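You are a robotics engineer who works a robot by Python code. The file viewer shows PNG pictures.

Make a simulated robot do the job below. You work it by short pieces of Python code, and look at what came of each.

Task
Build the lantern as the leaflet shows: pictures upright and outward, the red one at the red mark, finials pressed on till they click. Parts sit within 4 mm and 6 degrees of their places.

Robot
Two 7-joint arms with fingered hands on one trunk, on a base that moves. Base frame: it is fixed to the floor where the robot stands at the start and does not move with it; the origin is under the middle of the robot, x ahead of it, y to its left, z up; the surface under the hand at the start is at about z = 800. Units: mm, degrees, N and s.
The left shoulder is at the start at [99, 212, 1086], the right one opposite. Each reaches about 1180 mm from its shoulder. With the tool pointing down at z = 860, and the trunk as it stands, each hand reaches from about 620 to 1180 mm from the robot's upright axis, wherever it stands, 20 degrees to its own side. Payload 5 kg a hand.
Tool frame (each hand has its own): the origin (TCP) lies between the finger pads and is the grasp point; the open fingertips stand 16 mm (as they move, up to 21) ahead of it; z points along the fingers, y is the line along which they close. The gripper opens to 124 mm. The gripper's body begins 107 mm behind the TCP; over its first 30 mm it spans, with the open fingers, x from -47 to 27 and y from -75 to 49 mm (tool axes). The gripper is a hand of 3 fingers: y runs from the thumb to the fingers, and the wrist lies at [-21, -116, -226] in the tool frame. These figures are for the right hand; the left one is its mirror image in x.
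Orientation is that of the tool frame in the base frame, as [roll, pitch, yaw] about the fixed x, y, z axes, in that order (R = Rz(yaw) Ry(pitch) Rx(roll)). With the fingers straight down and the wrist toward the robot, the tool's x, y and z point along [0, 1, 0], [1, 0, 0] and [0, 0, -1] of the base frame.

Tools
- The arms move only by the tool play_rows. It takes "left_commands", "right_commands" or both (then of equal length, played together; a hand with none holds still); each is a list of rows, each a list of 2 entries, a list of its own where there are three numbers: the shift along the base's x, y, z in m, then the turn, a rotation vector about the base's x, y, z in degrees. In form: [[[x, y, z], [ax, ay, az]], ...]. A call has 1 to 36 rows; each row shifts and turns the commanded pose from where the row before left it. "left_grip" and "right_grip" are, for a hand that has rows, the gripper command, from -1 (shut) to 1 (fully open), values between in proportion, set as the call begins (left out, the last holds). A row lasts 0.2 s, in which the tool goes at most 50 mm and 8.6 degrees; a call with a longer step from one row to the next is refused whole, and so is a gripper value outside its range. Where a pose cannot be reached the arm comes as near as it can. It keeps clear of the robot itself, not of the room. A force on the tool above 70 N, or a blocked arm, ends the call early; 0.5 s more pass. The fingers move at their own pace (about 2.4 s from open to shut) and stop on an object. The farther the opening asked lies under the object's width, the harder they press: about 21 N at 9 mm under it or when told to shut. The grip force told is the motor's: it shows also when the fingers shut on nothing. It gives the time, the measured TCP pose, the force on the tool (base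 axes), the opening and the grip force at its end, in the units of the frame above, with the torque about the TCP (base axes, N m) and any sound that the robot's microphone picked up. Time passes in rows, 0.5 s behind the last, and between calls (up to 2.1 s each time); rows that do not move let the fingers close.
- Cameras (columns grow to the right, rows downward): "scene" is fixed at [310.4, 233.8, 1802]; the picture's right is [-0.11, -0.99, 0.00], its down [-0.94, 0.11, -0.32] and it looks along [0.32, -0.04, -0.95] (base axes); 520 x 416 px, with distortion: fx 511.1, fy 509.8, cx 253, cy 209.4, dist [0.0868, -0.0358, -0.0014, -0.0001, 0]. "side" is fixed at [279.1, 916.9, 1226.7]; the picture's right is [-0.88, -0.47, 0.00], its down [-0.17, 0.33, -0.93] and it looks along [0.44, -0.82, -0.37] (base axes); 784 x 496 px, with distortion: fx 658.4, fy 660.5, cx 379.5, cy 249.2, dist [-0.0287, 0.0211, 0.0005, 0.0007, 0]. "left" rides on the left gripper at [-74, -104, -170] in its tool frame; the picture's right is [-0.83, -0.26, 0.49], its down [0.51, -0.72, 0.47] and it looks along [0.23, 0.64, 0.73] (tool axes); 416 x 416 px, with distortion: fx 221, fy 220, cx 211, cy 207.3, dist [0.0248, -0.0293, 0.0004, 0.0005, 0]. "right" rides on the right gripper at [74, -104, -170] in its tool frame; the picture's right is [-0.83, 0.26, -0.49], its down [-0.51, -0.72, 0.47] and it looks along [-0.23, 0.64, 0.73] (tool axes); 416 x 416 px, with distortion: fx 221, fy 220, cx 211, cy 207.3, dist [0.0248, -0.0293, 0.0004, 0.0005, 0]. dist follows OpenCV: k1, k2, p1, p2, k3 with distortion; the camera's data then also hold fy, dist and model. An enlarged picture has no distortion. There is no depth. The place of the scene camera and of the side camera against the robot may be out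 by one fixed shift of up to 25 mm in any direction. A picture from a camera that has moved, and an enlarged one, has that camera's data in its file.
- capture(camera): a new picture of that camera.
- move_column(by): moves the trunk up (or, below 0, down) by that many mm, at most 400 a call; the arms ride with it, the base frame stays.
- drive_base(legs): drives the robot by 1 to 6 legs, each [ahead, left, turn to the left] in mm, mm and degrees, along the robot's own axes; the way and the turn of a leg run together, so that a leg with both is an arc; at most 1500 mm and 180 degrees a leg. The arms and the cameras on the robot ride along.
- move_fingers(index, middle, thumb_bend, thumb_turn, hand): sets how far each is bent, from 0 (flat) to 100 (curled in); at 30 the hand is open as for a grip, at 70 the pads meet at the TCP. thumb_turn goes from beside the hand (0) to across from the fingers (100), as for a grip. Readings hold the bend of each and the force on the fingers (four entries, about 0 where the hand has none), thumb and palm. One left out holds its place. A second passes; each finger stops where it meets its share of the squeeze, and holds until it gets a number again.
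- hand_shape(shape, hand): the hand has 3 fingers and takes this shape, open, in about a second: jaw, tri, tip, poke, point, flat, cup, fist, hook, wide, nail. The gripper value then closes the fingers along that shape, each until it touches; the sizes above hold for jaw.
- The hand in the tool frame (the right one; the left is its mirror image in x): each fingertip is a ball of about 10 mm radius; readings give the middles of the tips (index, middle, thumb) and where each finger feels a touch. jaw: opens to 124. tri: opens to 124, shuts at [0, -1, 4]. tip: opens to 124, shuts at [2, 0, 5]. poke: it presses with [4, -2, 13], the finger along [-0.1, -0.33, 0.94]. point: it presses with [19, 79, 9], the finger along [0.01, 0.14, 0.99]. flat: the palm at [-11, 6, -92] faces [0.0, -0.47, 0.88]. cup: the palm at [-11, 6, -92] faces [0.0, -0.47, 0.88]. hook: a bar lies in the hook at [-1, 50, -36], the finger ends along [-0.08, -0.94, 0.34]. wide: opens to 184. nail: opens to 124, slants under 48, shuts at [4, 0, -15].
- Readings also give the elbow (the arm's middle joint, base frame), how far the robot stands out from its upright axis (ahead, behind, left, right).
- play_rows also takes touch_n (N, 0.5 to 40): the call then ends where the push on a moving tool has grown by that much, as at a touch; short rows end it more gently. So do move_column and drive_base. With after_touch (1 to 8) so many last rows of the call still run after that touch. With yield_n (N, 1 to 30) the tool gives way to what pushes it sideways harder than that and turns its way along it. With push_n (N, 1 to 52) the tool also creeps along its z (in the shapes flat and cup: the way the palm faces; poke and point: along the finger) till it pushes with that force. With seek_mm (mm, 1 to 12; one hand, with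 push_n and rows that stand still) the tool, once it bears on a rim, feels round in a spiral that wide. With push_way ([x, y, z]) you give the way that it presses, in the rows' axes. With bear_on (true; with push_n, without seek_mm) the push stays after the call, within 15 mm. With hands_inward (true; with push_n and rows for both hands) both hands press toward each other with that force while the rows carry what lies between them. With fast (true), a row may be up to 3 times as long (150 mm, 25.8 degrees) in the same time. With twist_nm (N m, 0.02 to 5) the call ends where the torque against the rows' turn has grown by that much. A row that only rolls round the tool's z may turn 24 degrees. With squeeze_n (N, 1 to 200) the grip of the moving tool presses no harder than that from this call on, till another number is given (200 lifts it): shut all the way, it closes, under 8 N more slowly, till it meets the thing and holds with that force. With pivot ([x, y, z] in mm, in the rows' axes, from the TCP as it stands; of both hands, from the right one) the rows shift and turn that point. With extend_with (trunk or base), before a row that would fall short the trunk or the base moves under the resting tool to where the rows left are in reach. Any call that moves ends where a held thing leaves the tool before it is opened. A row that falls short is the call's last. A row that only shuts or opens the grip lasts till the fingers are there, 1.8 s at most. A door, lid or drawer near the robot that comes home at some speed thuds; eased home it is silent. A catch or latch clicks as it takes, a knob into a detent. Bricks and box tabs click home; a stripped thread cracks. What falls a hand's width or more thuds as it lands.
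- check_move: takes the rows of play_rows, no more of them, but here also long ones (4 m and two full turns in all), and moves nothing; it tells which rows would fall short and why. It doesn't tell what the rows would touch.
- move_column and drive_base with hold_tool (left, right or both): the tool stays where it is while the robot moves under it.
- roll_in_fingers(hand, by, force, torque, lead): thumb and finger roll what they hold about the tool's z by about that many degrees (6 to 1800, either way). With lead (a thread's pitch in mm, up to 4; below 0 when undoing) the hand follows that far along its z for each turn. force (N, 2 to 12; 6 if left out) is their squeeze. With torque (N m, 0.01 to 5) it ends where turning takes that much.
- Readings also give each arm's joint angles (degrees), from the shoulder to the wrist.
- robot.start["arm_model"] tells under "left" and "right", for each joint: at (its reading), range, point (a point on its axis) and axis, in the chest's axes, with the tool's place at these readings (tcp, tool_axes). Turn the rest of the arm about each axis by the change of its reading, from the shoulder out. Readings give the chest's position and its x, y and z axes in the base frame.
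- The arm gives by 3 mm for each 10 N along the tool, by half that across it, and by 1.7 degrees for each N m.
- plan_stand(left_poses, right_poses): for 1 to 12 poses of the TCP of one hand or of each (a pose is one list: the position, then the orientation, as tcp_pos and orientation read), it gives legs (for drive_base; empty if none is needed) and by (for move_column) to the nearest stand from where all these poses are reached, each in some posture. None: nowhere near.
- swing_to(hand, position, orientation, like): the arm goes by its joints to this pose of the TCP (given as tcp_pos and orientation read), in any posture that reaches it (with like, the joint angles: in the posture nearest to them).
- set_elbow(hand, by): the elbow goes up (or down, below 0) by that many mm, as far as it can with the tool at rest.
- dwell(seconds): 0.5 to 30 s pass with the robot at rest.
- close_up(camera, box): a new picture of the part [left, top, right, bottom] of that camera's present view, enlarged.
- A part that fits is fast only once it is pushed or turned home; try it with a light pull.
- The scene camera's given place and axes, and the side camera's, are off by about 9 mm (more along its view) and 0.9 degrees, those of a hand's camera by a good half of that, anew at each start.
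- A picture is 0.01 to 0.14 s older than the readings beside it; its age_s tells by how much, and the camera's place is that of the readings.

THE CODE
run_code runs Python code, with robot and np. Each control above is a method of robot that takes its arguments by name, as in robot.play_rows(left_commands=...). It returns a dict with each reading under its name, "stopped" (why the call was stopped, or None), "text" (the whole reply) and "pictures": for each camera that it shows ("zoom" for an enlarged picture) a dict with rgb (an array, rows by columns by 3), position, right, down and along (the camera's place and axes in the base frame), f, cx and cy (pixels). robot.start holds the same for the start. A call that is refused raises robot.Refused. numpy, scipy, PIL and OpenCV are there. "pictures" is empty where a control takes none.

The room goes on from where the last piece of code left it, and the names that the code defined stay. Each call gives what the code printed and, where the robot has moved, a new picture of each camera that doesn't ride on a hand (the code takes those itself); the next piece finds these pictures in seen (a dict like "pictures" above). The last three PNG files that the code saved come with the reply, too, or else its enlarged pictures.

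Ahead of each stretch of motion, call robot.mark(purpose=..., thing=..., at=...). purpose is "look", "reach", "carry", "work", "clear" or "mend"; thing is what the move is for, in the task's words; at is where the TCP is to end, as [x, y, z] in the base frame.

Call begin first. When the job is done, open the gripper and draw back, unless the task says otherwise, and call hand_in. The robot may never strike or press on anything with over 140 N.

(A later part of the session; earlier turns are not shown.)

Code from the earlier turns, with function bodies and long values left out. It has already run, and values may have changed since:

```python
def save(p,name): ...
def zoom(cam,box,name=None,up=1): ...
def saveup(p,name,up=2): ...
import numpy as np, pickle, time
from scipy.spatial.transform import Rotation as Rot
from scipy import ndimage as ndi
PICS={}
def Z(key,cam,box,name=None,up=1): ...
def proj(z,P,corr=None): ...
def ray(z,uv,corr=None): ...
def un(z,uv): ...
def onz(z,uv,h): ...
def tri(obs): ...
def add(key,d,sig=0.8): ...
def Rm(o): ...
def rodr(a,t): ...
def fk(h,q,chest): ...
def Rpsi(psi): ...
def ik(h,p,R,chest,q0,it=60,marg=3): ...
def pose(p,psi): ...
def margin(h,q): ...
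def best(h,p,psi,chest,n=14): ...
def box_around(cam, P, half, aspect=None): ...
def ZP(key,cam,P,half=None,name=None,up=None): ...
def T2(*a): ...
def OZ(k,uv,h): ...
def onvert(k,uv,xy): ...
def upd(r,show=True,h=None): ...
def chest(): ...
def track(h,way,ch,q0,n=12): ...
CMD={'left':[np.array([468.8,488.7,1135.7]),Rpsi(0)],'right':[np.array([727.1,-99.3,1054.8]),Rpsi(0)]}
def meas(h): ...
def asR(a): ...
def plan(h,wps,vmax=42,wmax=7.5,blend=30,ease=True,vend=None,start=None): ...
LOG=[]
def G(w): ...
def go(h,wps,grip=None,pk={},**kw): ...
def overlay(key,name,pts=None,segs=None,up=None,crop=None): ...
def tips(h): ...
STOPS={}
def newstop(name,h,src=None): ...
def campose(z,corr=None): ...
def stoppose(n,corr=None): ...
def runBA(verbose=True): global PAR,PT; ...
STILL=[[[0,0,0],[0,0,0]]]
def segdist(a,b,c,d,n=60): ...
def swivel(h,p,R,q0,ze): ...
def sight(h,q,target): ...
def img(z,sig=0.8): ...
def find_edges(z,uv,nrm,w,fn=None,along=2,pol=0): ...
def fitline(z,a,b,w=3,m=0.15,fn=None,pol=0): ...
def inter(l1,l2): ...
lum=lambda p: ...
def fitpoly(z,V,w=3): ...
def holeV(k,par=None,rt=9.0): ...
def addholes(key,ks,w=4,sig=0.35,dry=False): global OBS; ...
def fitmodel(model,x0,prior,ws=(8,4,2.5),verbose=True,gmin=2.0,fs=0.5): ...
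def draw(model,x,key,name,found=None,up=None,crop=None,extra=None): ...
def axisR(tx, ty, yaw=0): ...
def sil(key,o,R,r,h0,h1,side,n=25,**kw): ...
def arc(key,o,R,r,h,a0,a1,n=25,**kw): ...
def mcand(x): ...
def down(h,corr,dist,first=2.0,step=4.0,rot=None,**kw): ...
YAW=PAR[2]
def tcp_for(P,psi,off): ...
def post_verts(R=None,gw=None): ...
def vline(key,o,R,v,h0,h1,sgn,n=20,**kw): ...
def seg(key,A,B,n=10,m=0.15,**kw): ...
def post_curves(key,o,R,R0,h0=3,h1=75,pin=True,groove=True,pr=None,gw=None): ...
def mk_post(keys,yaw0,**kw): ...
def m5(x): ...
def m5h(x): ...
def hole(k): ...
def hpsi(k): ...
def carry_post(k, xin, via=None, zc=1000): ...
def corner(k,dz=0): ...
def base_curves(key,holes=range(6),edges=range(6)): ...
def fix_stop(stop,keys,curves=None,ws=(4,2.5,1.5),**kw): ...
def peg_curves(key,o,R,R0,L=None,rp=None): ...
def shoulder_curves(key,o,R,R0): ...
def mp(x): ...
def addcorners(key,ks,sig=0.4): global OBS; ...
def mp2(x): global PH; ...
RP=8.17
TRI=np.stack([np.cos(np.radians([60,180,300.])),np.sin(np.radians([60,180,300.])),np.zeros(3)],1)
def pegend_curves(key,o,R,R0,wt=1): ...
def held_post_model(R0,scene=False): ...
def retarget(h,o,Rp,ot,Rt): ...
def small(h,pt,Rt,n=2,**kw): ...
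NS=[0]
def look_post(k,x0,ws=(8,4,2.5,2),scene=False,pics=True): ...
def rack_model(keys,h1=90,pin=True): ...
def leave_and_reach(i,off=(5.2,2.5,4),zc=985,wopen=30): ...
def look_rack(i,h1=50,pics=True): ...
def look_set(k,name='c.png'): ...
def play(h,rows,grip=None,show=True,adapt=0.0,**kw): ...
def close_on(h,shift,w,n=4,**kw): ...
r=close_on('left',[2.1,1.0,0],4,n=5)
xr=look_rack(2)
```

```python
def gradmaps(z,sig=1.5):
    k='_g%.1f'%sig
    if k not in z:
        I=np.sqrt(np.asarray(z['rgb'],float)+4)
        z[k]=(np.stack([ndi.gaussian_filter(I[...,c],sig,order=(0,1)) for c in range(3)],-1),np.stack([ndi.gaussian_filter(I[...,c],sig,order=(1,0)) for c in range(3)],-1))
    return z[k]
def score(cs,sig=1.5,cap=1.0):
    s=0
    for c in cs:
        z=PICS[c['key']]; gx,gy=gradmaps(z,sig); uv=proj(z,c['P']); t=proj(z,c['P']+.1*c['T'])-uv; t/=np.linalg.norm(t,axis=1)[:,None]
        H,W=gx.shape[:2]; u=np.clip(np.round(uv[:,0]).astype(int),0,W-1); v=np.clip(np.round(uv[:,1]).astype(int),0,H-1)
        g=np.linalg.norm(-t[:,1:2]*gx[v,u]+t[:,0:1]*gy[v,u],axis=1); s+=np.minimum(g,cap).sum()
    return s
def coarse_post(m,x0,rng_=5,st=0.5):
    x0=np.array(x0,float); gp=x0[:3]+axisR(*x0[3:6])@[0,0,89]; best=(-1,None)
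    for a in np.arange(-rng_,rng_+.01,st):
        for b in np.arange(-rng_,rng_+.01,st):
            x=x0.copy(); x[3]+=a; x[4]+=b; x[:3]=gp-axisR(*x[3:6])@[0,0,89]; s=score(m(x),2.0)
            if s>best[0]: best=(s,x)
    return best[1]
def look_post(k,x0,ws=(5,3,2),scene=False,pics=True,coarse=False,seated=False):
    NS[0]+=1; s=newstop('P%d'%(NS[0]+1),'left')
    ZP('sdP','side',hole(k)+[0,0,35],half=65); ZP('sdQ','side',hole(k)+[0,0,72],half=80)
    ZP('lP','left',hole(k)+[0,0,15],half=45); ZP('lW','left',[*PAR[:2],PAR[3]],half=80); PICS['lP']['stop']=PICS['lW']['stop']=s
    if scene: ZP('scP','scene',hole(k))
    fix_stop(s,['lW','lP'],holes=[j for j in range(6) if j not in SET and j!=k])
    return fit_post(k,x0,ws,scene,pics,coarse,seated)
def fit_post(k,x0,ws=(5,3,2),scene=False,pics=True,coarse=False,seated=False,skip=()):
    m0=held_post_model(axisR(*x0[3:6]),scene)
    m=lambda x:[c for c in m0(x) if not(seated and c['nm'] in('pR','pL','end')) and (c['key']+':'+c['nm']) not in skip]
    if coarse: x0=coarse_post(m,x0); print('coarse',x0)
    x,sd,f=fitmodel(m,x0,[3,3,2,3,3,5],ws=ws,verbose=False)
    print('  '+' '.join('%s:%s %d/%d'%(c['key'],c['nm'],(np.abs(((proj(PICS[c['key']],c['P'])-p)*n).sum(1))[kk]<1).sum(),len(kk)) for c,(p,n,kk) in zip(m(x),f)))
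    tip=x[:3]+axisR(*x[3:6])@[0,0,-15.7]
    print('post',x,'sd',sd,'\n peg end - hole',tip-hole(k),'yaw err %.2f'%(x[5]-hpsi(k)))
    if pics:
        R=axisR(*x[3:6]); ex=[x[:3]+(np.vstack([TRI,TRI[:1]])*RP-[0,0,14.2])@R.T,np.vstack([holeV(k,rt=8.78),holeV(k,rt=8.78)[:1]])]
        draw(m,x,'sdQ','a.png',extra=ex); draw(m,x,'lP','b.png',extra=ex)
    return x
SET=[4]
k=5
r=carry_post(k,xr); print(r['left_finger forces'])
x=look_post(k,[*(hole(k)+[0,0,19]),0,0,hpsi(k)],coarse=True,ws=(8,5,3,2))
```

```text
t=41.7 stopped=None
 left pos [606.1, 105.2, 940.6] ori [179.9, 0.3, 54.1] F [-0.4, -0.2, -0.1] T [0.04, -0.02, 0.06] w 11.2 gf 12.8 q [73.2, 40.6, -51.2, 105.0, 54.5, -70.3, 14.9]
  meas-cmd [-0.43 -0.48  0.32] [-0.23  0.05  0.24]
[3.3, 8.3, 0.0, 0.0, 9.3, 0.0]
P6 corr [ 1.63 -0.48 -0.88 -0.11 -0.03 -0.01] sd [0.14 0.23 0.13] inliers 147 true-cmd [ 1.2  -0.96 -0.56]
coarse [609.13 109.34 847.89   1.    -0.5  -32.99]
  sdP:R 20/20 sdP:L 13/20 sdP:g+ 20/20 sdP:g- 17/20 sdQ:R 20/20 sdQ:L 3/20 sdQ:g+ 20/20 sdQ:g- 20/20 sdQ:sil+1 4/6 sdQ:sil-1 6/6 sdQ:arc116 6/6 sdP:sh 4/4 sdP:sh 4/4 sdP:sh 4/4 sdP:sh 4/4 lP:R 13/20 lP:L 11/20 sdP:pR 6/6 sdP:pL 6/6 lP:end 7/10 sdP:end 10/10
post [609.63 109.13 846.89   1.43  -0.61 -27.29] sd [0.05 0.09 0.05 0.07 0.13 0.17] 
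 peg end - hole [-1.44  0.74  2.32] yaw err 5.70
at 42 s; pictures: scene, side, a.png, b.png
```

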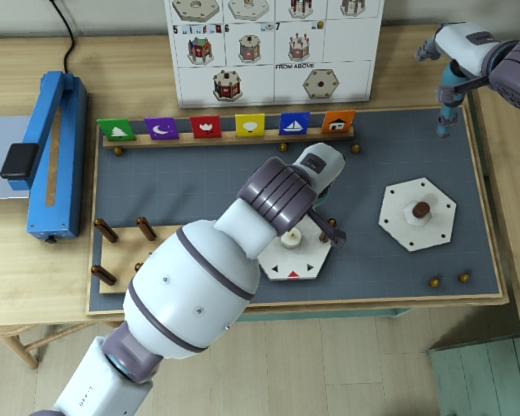

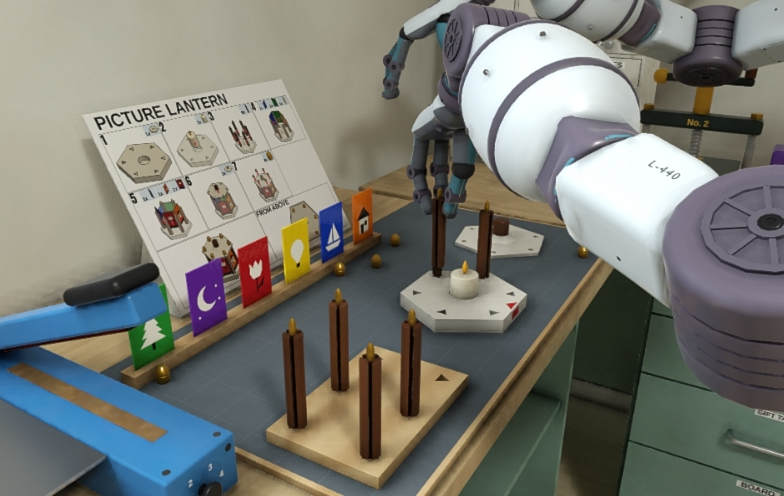

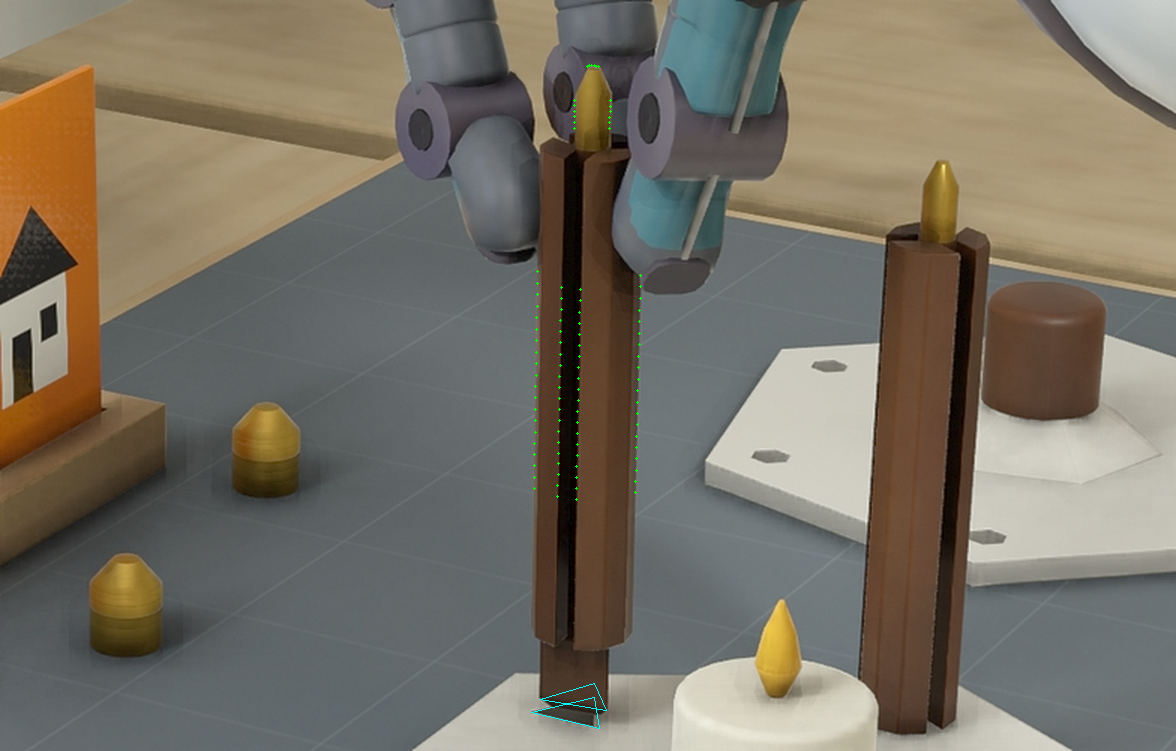

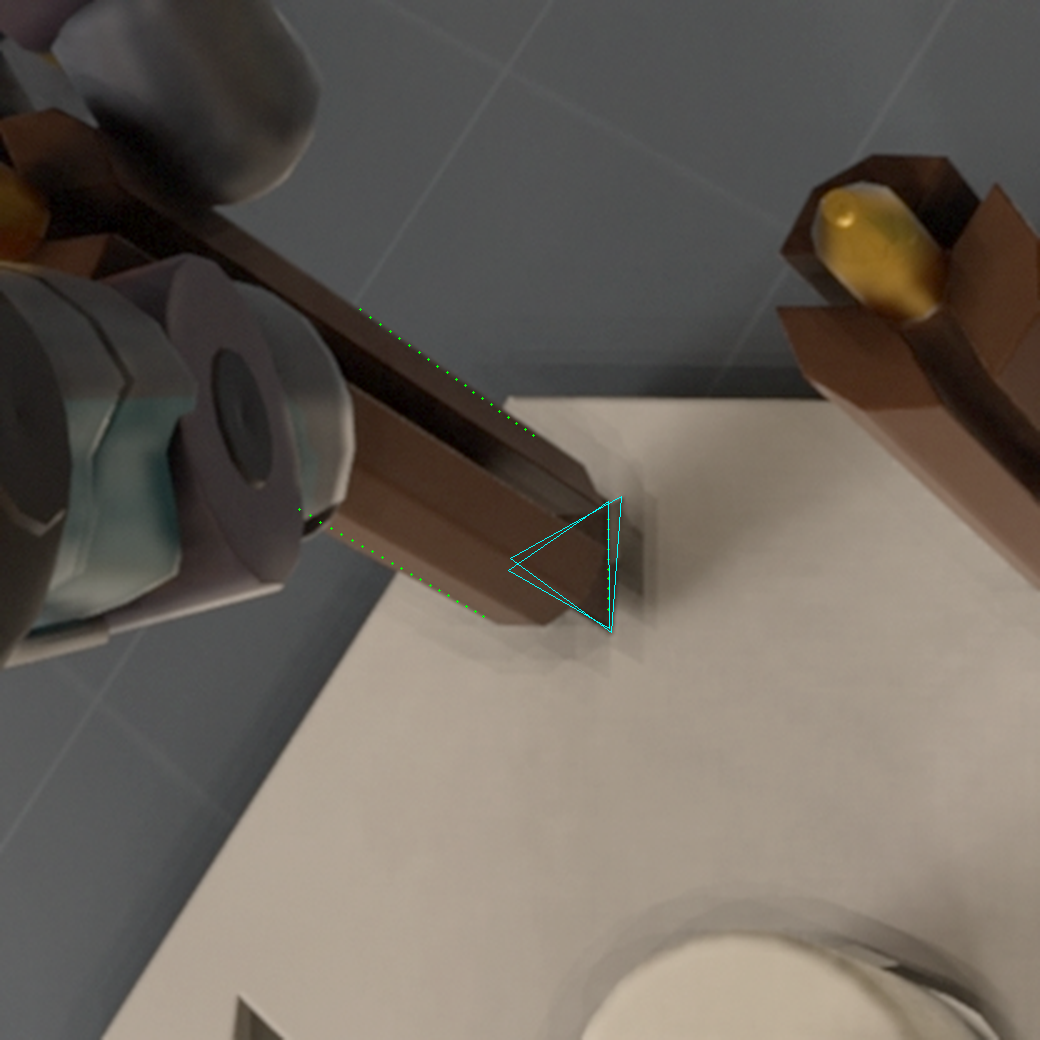

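```python
def held_post_model(R0,scene=False):
    def m(x):
        R=axisR(x[3],x[4],x[5]); o=x[:3]
        c=post_curves('sdP',o,R,R0,h1=55,pin=False)+post_curves('sdQ',o,R,R0,h0=30,h1=72)+shoulder_curves('sdP',o,R,R0)+post_curves('lP',o,R,R0,h1=36,pin=False,groove=False)+peg_curves('sdP',o,R,R0,15,RP)+pegend_curves('lP',o,R,R0,1.3)+pegend_curves('sdP',o,R,R0,.5)
        c+=[a for a in post_curves('lP',o,R,R0,h0=22,h1=46,pin=False) if a['nm'][0]=='g']
        if scene: c+=post_curves('scP',o,R,R0,h1=60,pin=False)
        return c
    return m
m=held_post_model(axisR(*x[3:6])); x2,sd,f=fitmodel(m,x,[3,3,2,3,3,5],ws=(4,3,2)); print(x2,sd)
R=axisR(*x2[3:6]); ex=[x2[:3]+(np.vstack([TRI,TRI[:1]])*RP-[0,0,14.2])@R.T,np.vstack([holeV(k,rt=8.78),holeV(k,rt=8.78)[:1]])]
draw(m,x2,'sdP','a.png',up=3,crop=(900,500,1500,1300),extra=ex)
```

```text
sdP R 20/20 in med 0.11
    sdP L 14/20 in med -0.09
    sdP g+ 20/20 in med -0.05
    sdP g- 17/20 in med -0.08
    sdQ R 20/20 in med 0.18
    sdQ L 2/20 in med 1.30
    sdQ g+ 20/20 in med -0.03
    sdQ g- 20/20 in med -0.06
    sdQ sil+1 4/6 in med -0.00
    sdQ sil-1 6/6 in med 0.85
    sdQ arc116 2/6 in med -1.28
    sdP sh 4/4 in med 0.10
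    sdP sh 4/4 in med 0.30
    sdP sh 4/4 in med 0.36
    lP R 20/20 in med -0.23
    lP L 19/20 in med -0.24
    sdP pR 6/6 in med -0.30
    sdP pL 6/6 in med -0.23
    lP end 7/10 in med -0.37
    sdP end 10/10 in med -0.46
    lP g+ 20/20 in med 0.04
    lP g- 20/20 in med -0.11
[609.57 109.26 847.01   1.13   0.18 -26.98] [0.04 0.04 0.06 0.05 0.09 0.16]
at 42 s; pictures: a.png
```

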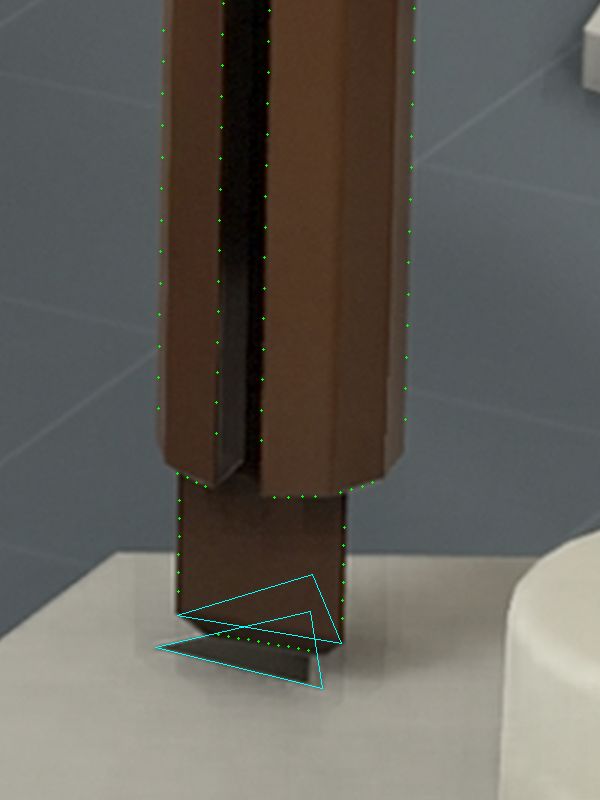

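```python
def align(k,x,hgt=17.7,n=2):
    pt,Rt=retarget('left',x[:3],axisR(*x[3:6]),hole(k)+[0,0,hgt],axisR(0,0,hpsi(k)))
    small('left',pt,Rt,n); return look_post(k,[*(hole(k)+[0,0,hgt]),0,0,hpsi(k)])
x=align(k,x2)
```

```text
t=42.6 stopped=None
 left pos [606.4, 106.0, 938.4] ori [179.3, -1.1, 47.8] F [1.1, 0.1, 0.3] T [0.03, -0.02, 0.01] w 11.0 gf 11.2 q [73.4, 41.1, -51.4, 104.4, 57.9, -68.3, 7.5]
  meas-cmd [ 0.97  0.78 -1.35] [ 0.35 -0.16 -0.06]
P7 corr [ 1.4   0.81 -1.13 -0.03 -0.12 -0.02] sd [0.21 0.15 0.1 ] inliers 140 true-cmd [ 2.38  1.59 -2.48]
  sdP:R 20/20 sdP:L 20/20 sdP:g+ 20/20 sdP:g- 15/20 sdQ:R 20/20 sdQ:L 20/20 sdQ:g+ 20/20 sdQ:g- 20/20 sdQ:sil+1 4/6 sdQ:sil-1 6/6 sdQ:arc116 4/6 sdP:sh 4/4 sdP:sh 4/4 sdP:sh 4/4 sdP:sh 4/4 lP:R 2/20 lP:L 19/20 sdP:pR 6/6 sdP:pL 6/6 lP:end 6/10 sdP:end 10/10 lP:g+ 20/20 lP:g- 0/20
post [613.19 108.56 846.12  -0.39  -1.48 -32.45] sd [0.05 0.08 0.06 0.08 0.16 0.18] 
 peg end - hole [2.62 0.4  1.56] yaw err 0.54
at 43 s; pictures: scene, side, a.png, b.png
```

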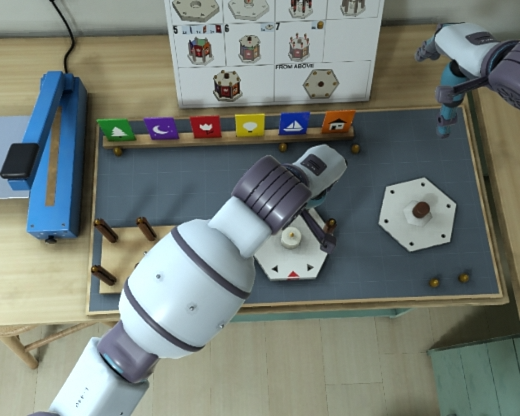

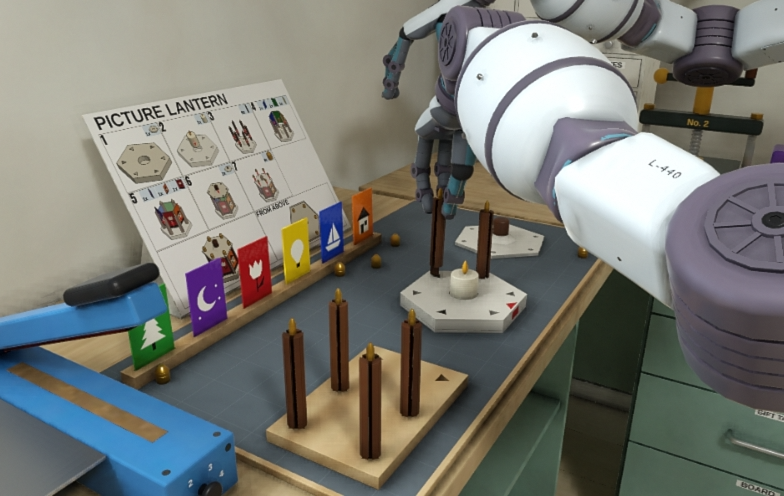

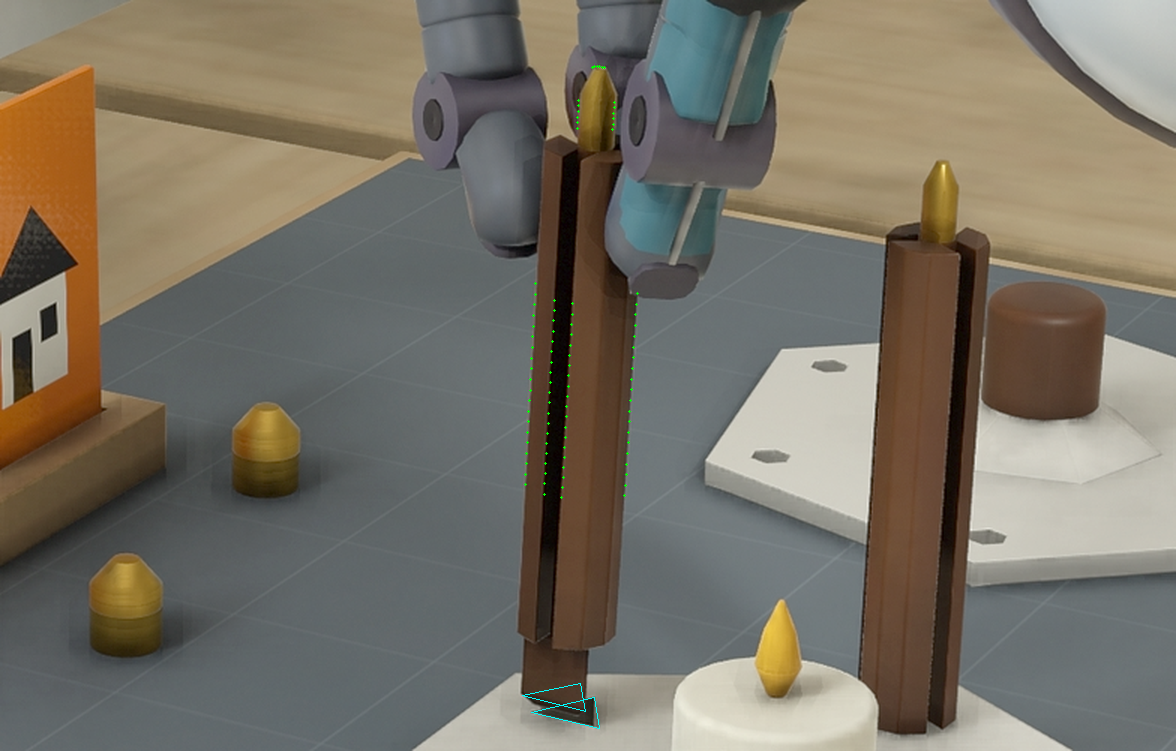

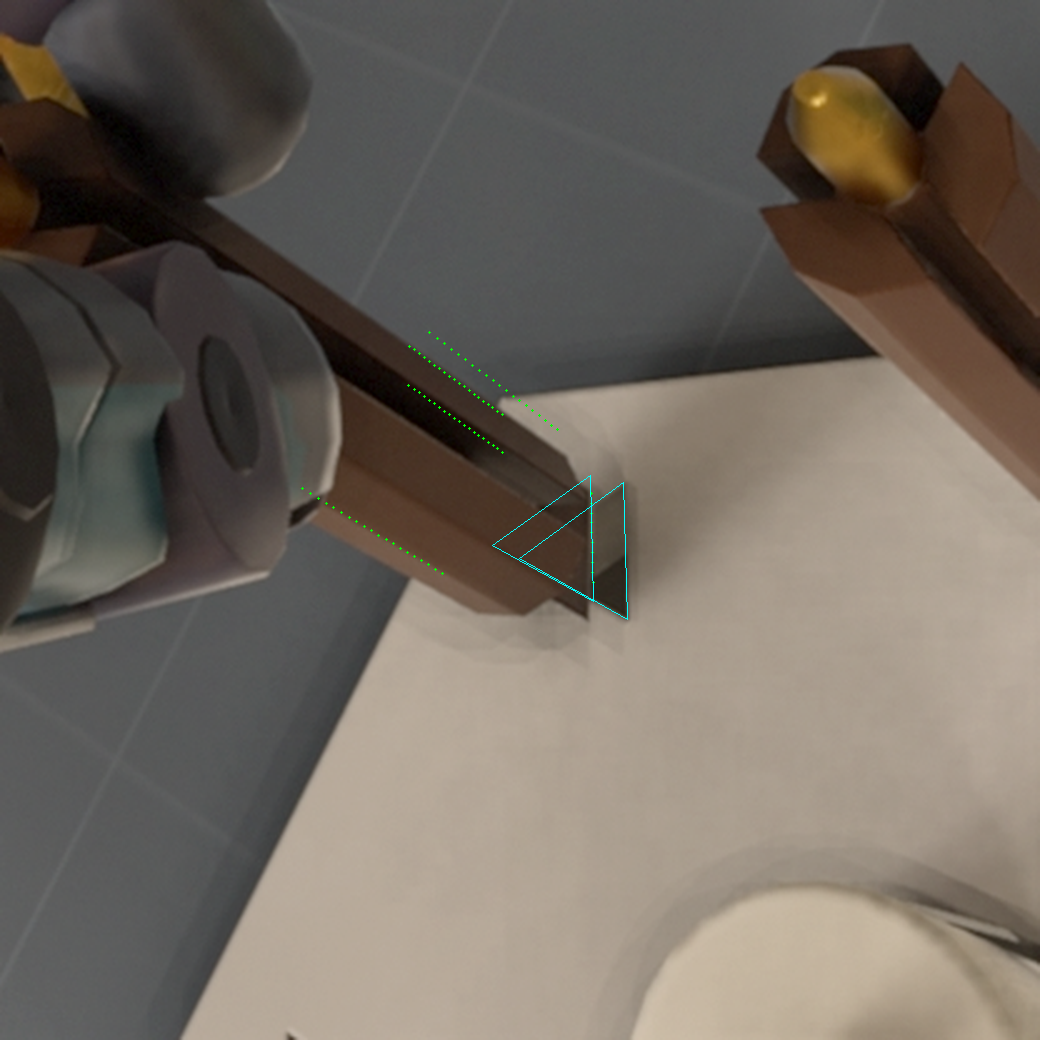

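```python
r=robot.capture(camera='left'); print(r['text'][:300], r['pictures']['left']['position'],PICS['lP']['position'])
xa=fit_post(k,[*(hole(k)+[0,0,17.3]),0,0,hpsi(k)],coarse=True,pics=False)
old=PICS['sdP']
x=look_post(k,xa)
print(np.abs(np.asarray(old['rgb'],float)-np.asarray(PICS['sdP']['rgb'],float)).mean())
p,R=stoppose('P6'); print('in hand before',(x2[:3]-p)@R, Rot.from_matrix(R.T@axisR(*x2[3:6])@Rpsi(0)).as_rotvec(degrees=True))
p,R=stoppose('P7'); print('in hand now',(xa[:3]-p)@R, Rot.from_matrix(R.T@axisR(*xa[3:6])@Rpsi(0)).as_rotvec(degrees=True))
```

```text
taken [ 477.2  119.5 1107.1] [ 477.2  119.5 1107.1]
coarse [613.01 110.89 846.23  -1.5   -1.5  -32.99]
  sdP:R 20/20 sdP:L 20/20 sdP:g+ 20/20 sdP:g- 20/20 sdQ:R 20/20 sdQ:L 20/20 sdQ:g+ 20/20 sdQ:g- 20/20 sdQ:sil+1 4/6 sdQ:sil-1 6/6 sdQ:arc116 4/6 sdP:sh 4/4 sdP:sh 4/4 sdP:sh 4/4 sdP:sh 4/4 lP:R 20/20 lP:L 19/20 sdP:pR 6/6 sdP:pL 6/6 lP:end 10/10 sdP:end 10/10 lP:g+ 20/20 lP:g- 20/20
post [612.43 110.51 847.08  -0.8   -0.66 -34.2 ] sd [0.04 0.06 0.06 0.06 0.12 0.16] 
 peg end - hole [1.97 2.12 2.52] yaw err -1.21
P8 corr [ 1.4   0.82 -1.13 -0.03 -0.13 -0.02] sd [0.21 0.15 0.1 ] inliers 140 true-cmd [ 2.37  1.59 -2.48]
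  sdP:R 20/20 sdP:L 20/20 sdP:g+ 20/20 sdP:g- 20/20 sdQ:R 20/20 sdQ:L 20/20 sdQ:g+ 20/20 sdQ:g- 20/20 sdQ:sil+1 4/6 sdQ:sil-1 6/6 sdQ:arc116 6/6 sdP:sh 4/4 sdP:sh 4/4 sdP:sh 4/4 sdP:sh 4/4 lP:R 20/20 lP:L 19/20 sdP:pR 6/6 sdP:pL 6/6 lP:end 10/10 sdP:end 10/10 lP:g+ 20/20 lP:g- 20/20
post [612.42 110.51 847.12  -0.79  -0.65 -34.2 ] sd [0.04 0.06 0.06 0.06 0.12 0.16] 
 peg end - hole [1.96 2.12 2.55] yaw err -1.21
0.8022594267247817
in hand before [ 5.35 -1.47 92.67] [ 1.03 -0.36 -8.93]
in hand now [ 4.02 -0.33 90.29] [ 0.67 -0.09 -8.02]
at 43 s; pictures: a.png, b.png
```

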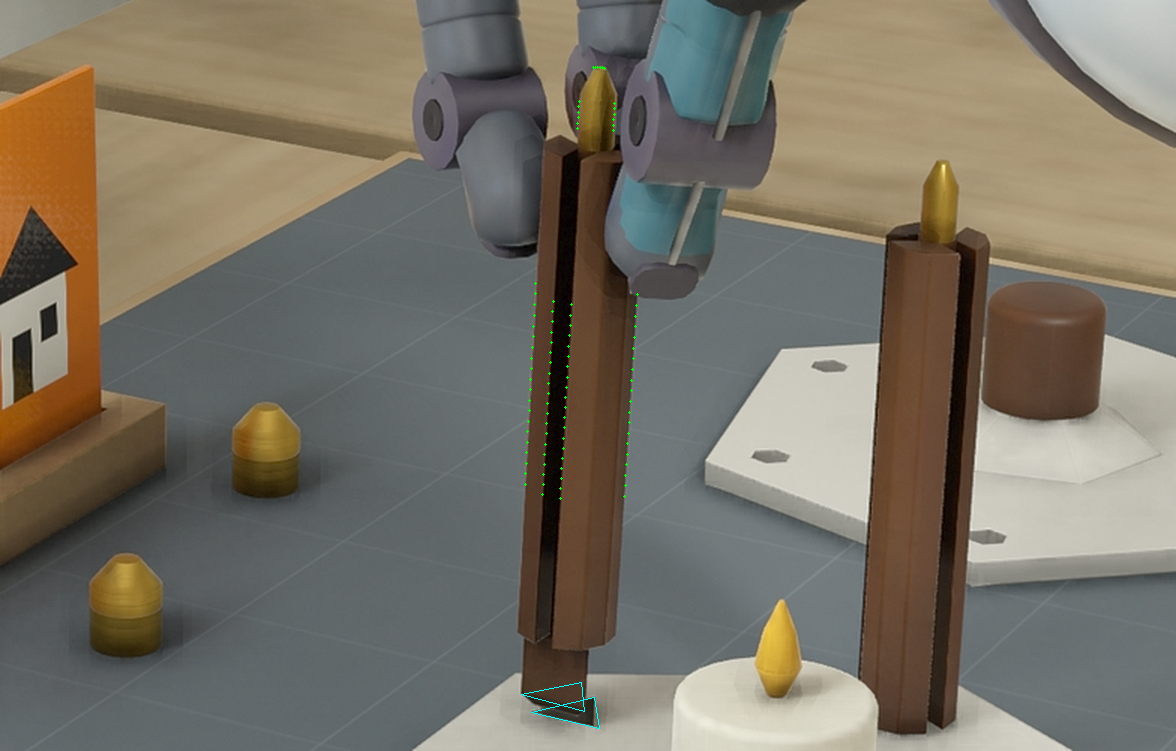

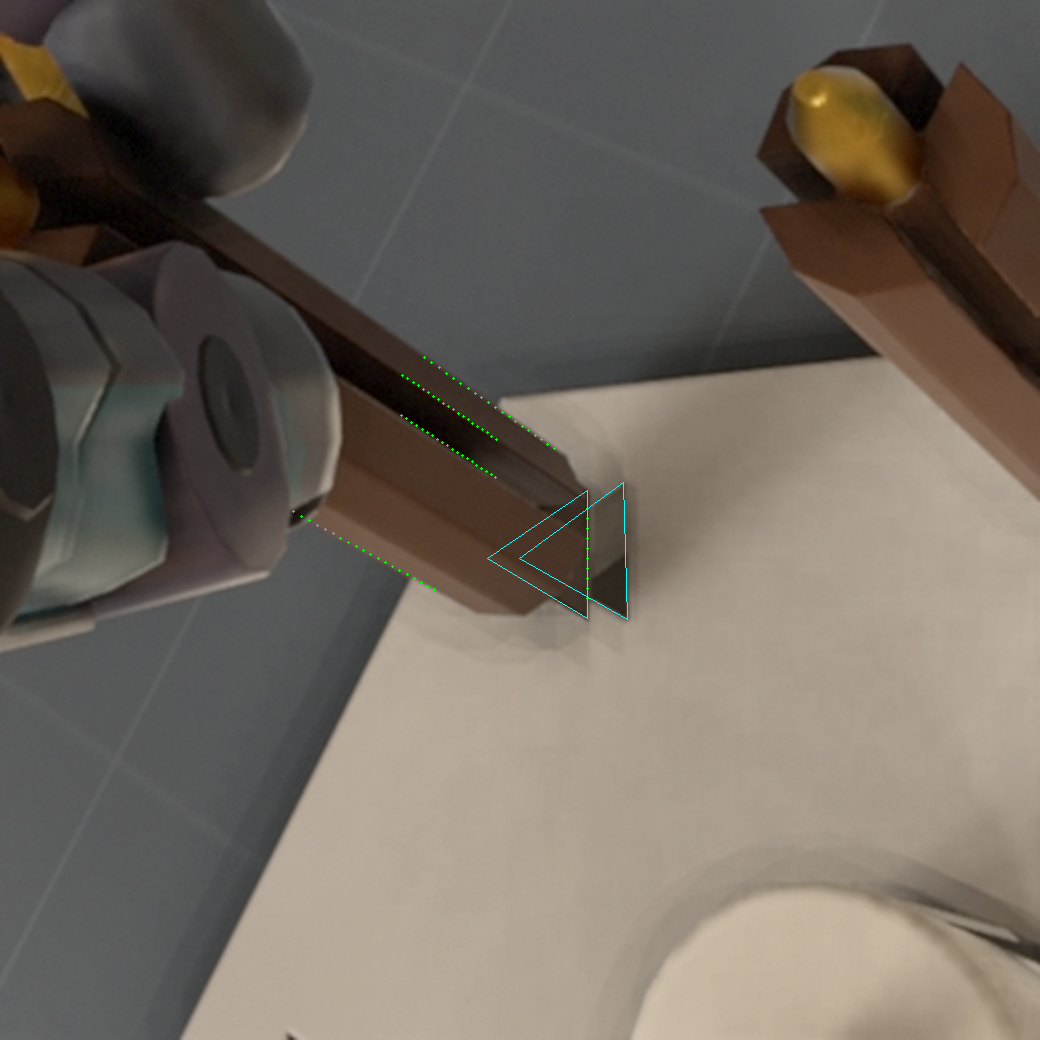

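```python
def fix_stop(stop,keys,curves=None,ws=(5,3,2,1.5),prior=(.7,.7,.7,.2,.2,.2),verbose=False,**kw):
    st=STOPS[stop]; st['d'][:]=0
    def m(x):
        st['d'][:]=x; return sum([(curves or base_curves)(k,**kw) for k in keys],[])
    d,sd,f=fitmodel(m,np.zeros(6),prior,ws=ws,verbose=verbose,gmin=5); cs=m(d)
    n=[(np.abs(((proj(PICS[c['key']],c['P'])-p)*nn).sum(1))[k]<0.7).sum() for c,(p,nn,k) in zip(cs,f)]
    print(stop,'corr',d,'sd',sd,'inliers',sum(n),'true-cmd',stoppose(stop)[0]-st['cmd'][0]); return m,d
mb,d=fix_stop('P8',['lW','lP'],holes=[0,1,2,3,5],verbose=False); draw(mb,d,'lW','a.png')
x=fit_post(k,x,pics=False)
print(LOG[-1][4])
```

```text
P8 corr [ 1.36  1.   -1.05 -0.12 -0.15 -0.01] sd [0.2  0.19 0.11 0.09 0.1  0.03] inliers 152 true-cmd [ 2.33  1.78 -2.4 ]
  sdP:R 20/20 sdP:L 20/20 sdP:g+ 20/20 sdP:g- 20/20 sdQ:R 20/20 sdQ:L 20/20 sdQ:g+ 20/20 sdQ:g- 20/20 sdQ:sil+1 4/6 sdQ:sil-1 6/6 sdQ:arc116 4/6 sdP:sh 4/4 sdP:sh 4/4 sdP:sh 4/4 sdP:sh 4/4 lP:R 20/20 lP:L 19/20 sdP:pR 6/6 sdP:pL 6/6 lP:end 10/10 sdP:end 10/10 lP:g+ 20/20 lP:g- 20/20
post [612.4  110.56 847.17  -0.83  -0.56 -34.2 ] sd [0.04 0.06 0.06 0.06 0.12 0.16] 
 peg end - hole [1.95 2.16 2.6 ] yaw err -1.21
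time: 42.6
left_tcp_pos: [606.4, 106.0, 938.4]
left_orientation: [179.3, -1.1, 47.8]
left_wrist_force: [1.1, 0.1, 0.3]
left_wrist_torque: [0.03, -0.02, 0.01]
left_width: 11.0
left_gripper_force: 11.2
left_shape: jaw
left_bend: [71.0, 67.0, 65.0, 100.0]
left_finger forces: [3.6, 8.4, 0.1, 0.0, 9.6, 0.0]
left_fingertips: [[-8.8, 8.7, 2.7], [16.1, 14.2, 5.1], [-0.2, -17.3, 3.2]]
left_touch: [[-3.4, 5.1, 2.3], [12.0, 7.2, 5.8], [2.6, -9.0, 2.3]]
left_joint angles: [73.4, 41.1, -51.4, 104.4, 57.9, -68.3, 7.5]
left_elbow: [228.3, 509.4, 1060.8]
right_tcp_pos: [726.3, -99.9, 1054.1]
right_orientation: [179.9, -0.1, 90.0]
right_wrist_force: [-0.3, 0.7, -0.2]
right_wrist_torque: [-0.01, -0.01, 0.01]
right_width: 123.6
right_gripper_force: 0.1
right_shape: jaw
right_bend: [30.0, 30.0, 30.0, 97.0]
right_finger forces: [0.1, 0.1, 0.0, 0.0, 0.0, 0.0]
right_fingertips: [[9.1, 71.6, 4.1], [-16.3, 71.4, 4.9], [0.3, -72.4, 1.2]]
right_joint angles: [88.9, 29.3, -54.3, 90.9, 40.1, -87.0, 45.9]
right_elbow: [323.6, -418.2, 1128.1]
left joints allow a turn about the tool's z of: [180.0, -150.0]
trunk travel left (down, up): [-475.0, 88.0]
robot x, y, heading: [-140.3, -0.1, 0.2]
stands out: [962.0, 260.0, 601.0, 516.0]
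chest position: [-98.2, -0.1, 1292.5]
chest axes: [[0.9208, -0.0001, -0.39], [0.0001, 1.0, -0.0001], [0.39, 0.0, 0.9208]]
at 43 s; pictures: a.png
```

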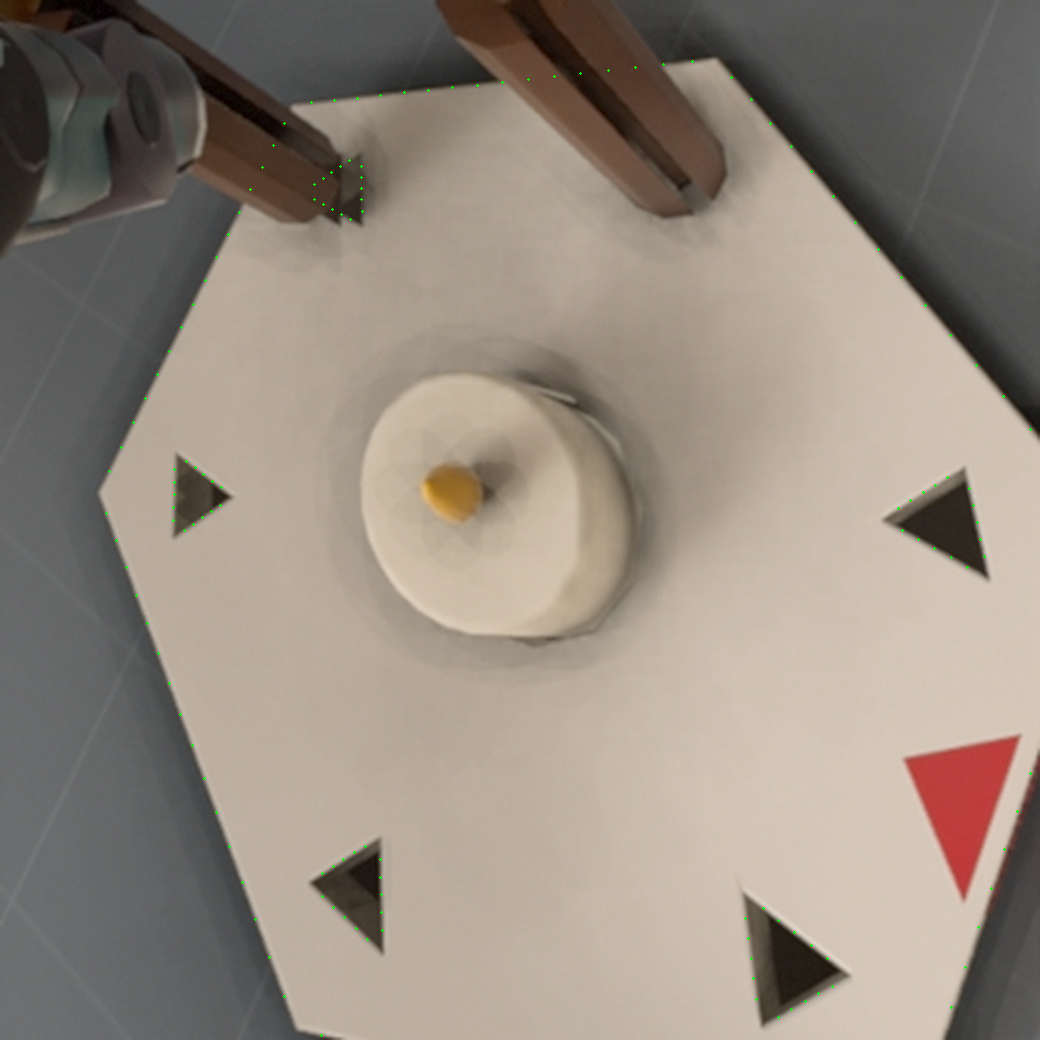

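```python
PICS['lW_P8']=PICS['lW']; addholes('lW_P8',[0,1,2,3],3); addcorners('lW_P8',[0,1,4])
def align(k,x,hgt=17.7,n=2,gain=1.0):
    x=np.array(x); 
    pt,Rt=retarget('left',x[:3],axisR(*x[3:6]),hole(k)+[0,0,hgt],axisR((1-gain)*x[3],(1-gain)*x[4],hpsi(k)+(1-gain)*(x[5]-hpsi(k))))
    small('left',pt,Rt,n); return look_post(k,[*(hole(k)+[0,0,hgt]),0,0,hpsi(k)],coarse=True)
x=align(k,x,hgt=17.6,gain=0.7)
```

```text
lW_P8 0 off [0.02 0.01] r [8.58 8.7  8.69]
lW_P8 1 off [ 0.   -0.02] r [8.67 8.69 8.76]
lW_P8 2 off [ 0.04 -0.02] r [8.78 8.7  8.72]
lW_P8 3 off [0.08 0.04] r [8.72 8.73 8.75]
lW_P8 corner 0 [-0.18  0.07]
no corner 1
lW_P8 corner 4 [0.2  0.03]
t=43.4 stopped=None
 left pos [604.6, 104.3, 940.1] ori [179.4, -0.3, 48.8] F [-0.8, 0.3, 0.3] T [-0.01, 0.01, 0.03] w 11.4 gf 12.2 q [73.2, 41.0, -51.2, 104.5, 57.8, -68.6, 8.7]
  meas-cmd [-0.11  0.52  0.95] [ 0.22 -0.13  0.09]
P9 corr [ 1.52 -0.65 -0.78 -0.25 -0.05 -0.51] sd [0.19 0.22 0.12 0.1  0.09 0.03] inliers 140 true-cmd [ 1.41 -0.13  0.16]
coarse [609.9  107.79 846.48   0.5    0.5  -32.99]
  sdP:R 20/20 sdP:L 20/20 sdP:g+ 20/20 sdP:g- 20/20 sdQ:R 20/20 sdQ:L 20/20 sdQ:g+ 20/20 sdQ:g- 20/20 sdQ:sil+1 4/6 sdQ:sil-1 6/6 sdQ:arc116 5/6 sdP:sh 4/4 sdP:sh 4/4 sdP:sh 4/4 sdP:sh 4/4 lP:R 20/20 lP:L 19/20 sdP:pR 6/6 sdP:pL 6/6 lP:end 7/10 sdP:end 10/10 lP:g+ 20/20 lP:g- 17/20
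post [610.07 107.82 846.96  -0.06   0.48 -33.43] sd [0.04 0.06 0.05 0.06 0.11 0.17] 
 peg end - hole [-0.6  -0.87  2.39] yaw err -0.44
at 43 s; pictures: scene, side, a.png, b.png
```

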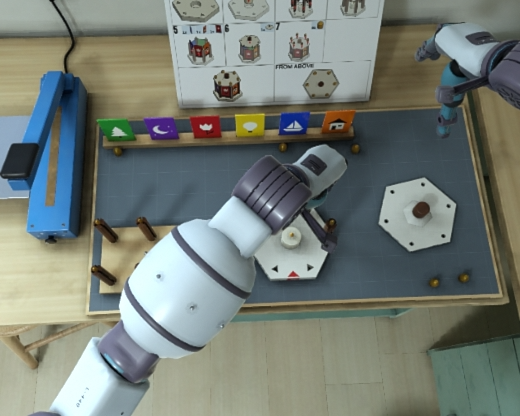

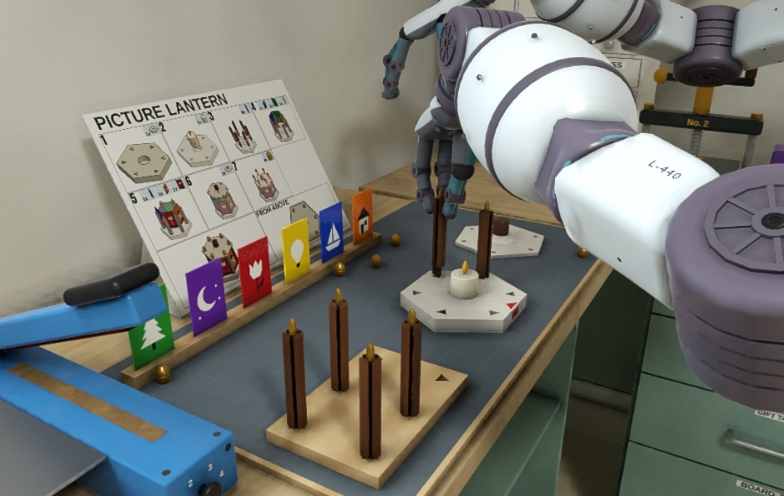

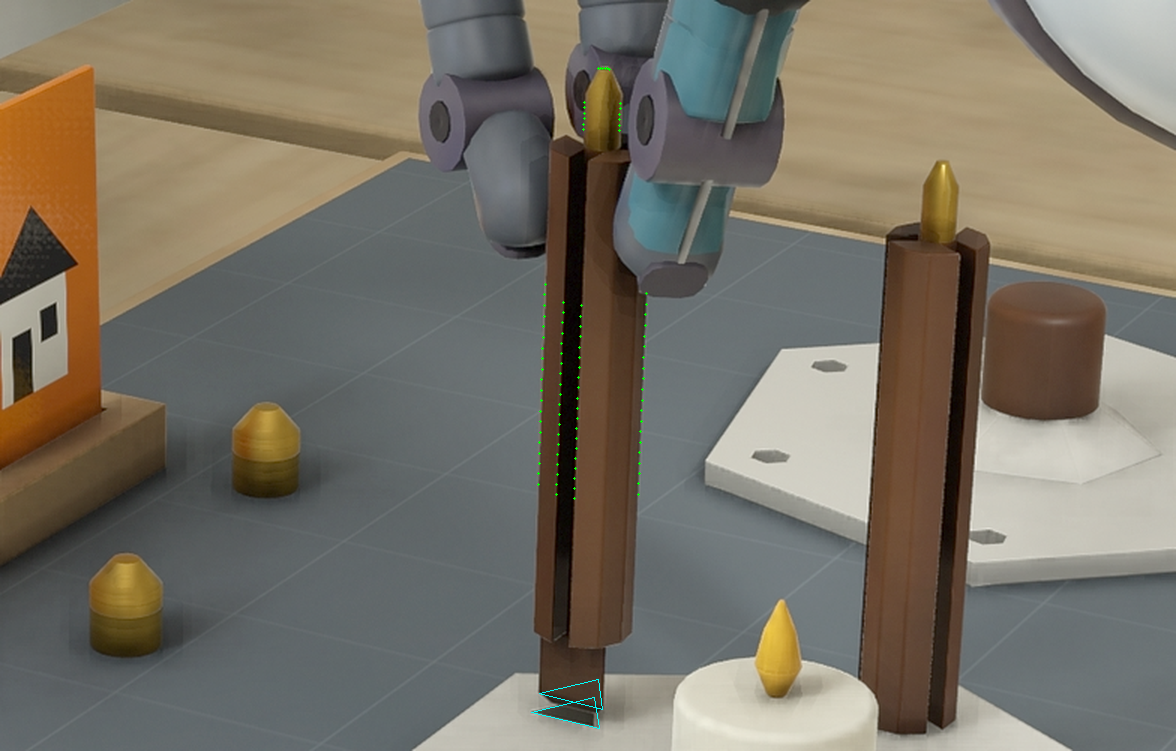

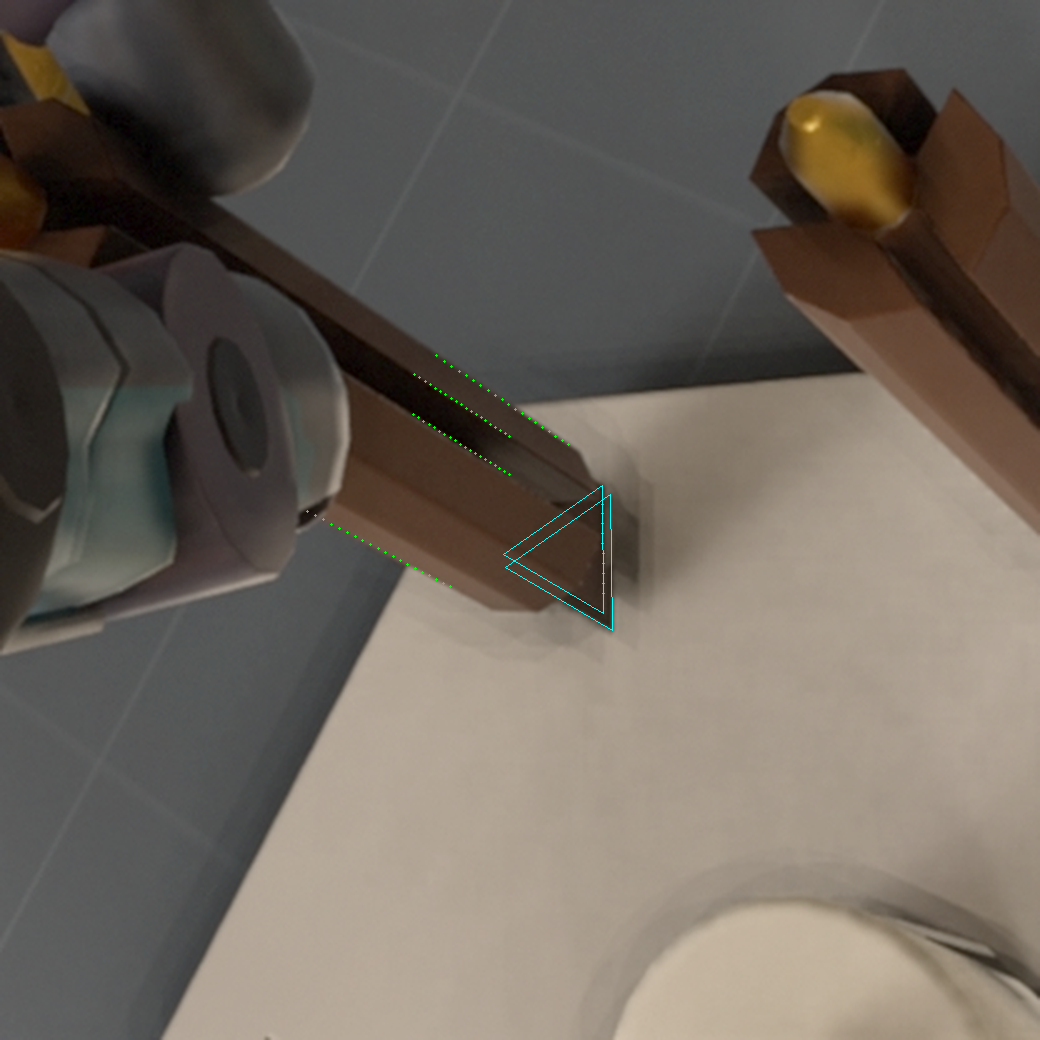

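```python
def insert(k,x,gain=0.8,touch=4.0):
    tip=x[:3]+axisR(*x[3:6])@[0,0,-15.7]; e=(hole(k)-tip)
    robot.mark(purpose='carry',thing='post',at=(CMD['left'][0]-[0,0,x[2]-PAR[3]]).tolist())
    r=down('left',e[:2]*gain,x[2]-PAR[3]+1.2,first=0.8,step=3.0,touch_n=touch)
    print(r['left_finger forces'])
    dz=x[2]-PAR[3]-(z0_-CMD['left'][0][2]); print('shoulder height expected',dz)
    return look_post(k,[*(hole(k)+[0,0,max(dz,0.2)]),0,0,hpsi(k)],seated=dz<12)
z0_=CMD['left'][0][2]
x=insert(k,x)
```

```text
t=45.2 stopped=None
 left pos [605.4, 104.3, 921.0] ori [179.4, -0.2, 48.9] F [-0.1, -0.5, 1.6] T [0.01, 0.0, 0.02] w 10.9 gf 11.2 q [72.0, 40.8, -51.5, 103.8, 56.9, -67.1, 8.3]
  meas-cmd [ 0.21 -0.17  1.14] [ 0.15 -0.06  0.19]
[4.4, 10.2, 0.0, 0.0, 9.9, 0.0]
shoulder height expected -1.2000000000041382
P10 corr [ 2.2  -0.43 -0.88 -0.12 -0.01 -0.04] sd [0.15 0.17 0.12 0.09 0.09 0.03] inliers 126 true-cmd [ 2.41 -0.6   0.26]
  sdP:R 20/20 sdP:L 20/20 sdP:g+ 20/20 sdP:g- 20/20 sdQ:R 20/20 sdQ:L 20/20 sdQ:g+ 20/20 sdQ:g- 20/20 sdQ:sil+1 5/6 sdQ:sil-1 6/6 sdQ:arc116 4/6 sdP:sh 4/4 sdP:sh 4/4 sdP:sh 4/4 sdP:sh 4/4 lP:R 20/20 lP:L 19/20 lP:g+ 8/20 lP:g- 4/20
post [610.73 108.42 829.18  -0.34   0.2  -33.16] sd [0.05 0.05 0.05 0.06 0.1  0.18] 
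 peg end - hole [  0.14  -0.19 -15.39] yaw err -0.17
at 45 s; pictures: scene, side, a.png, b.png
```

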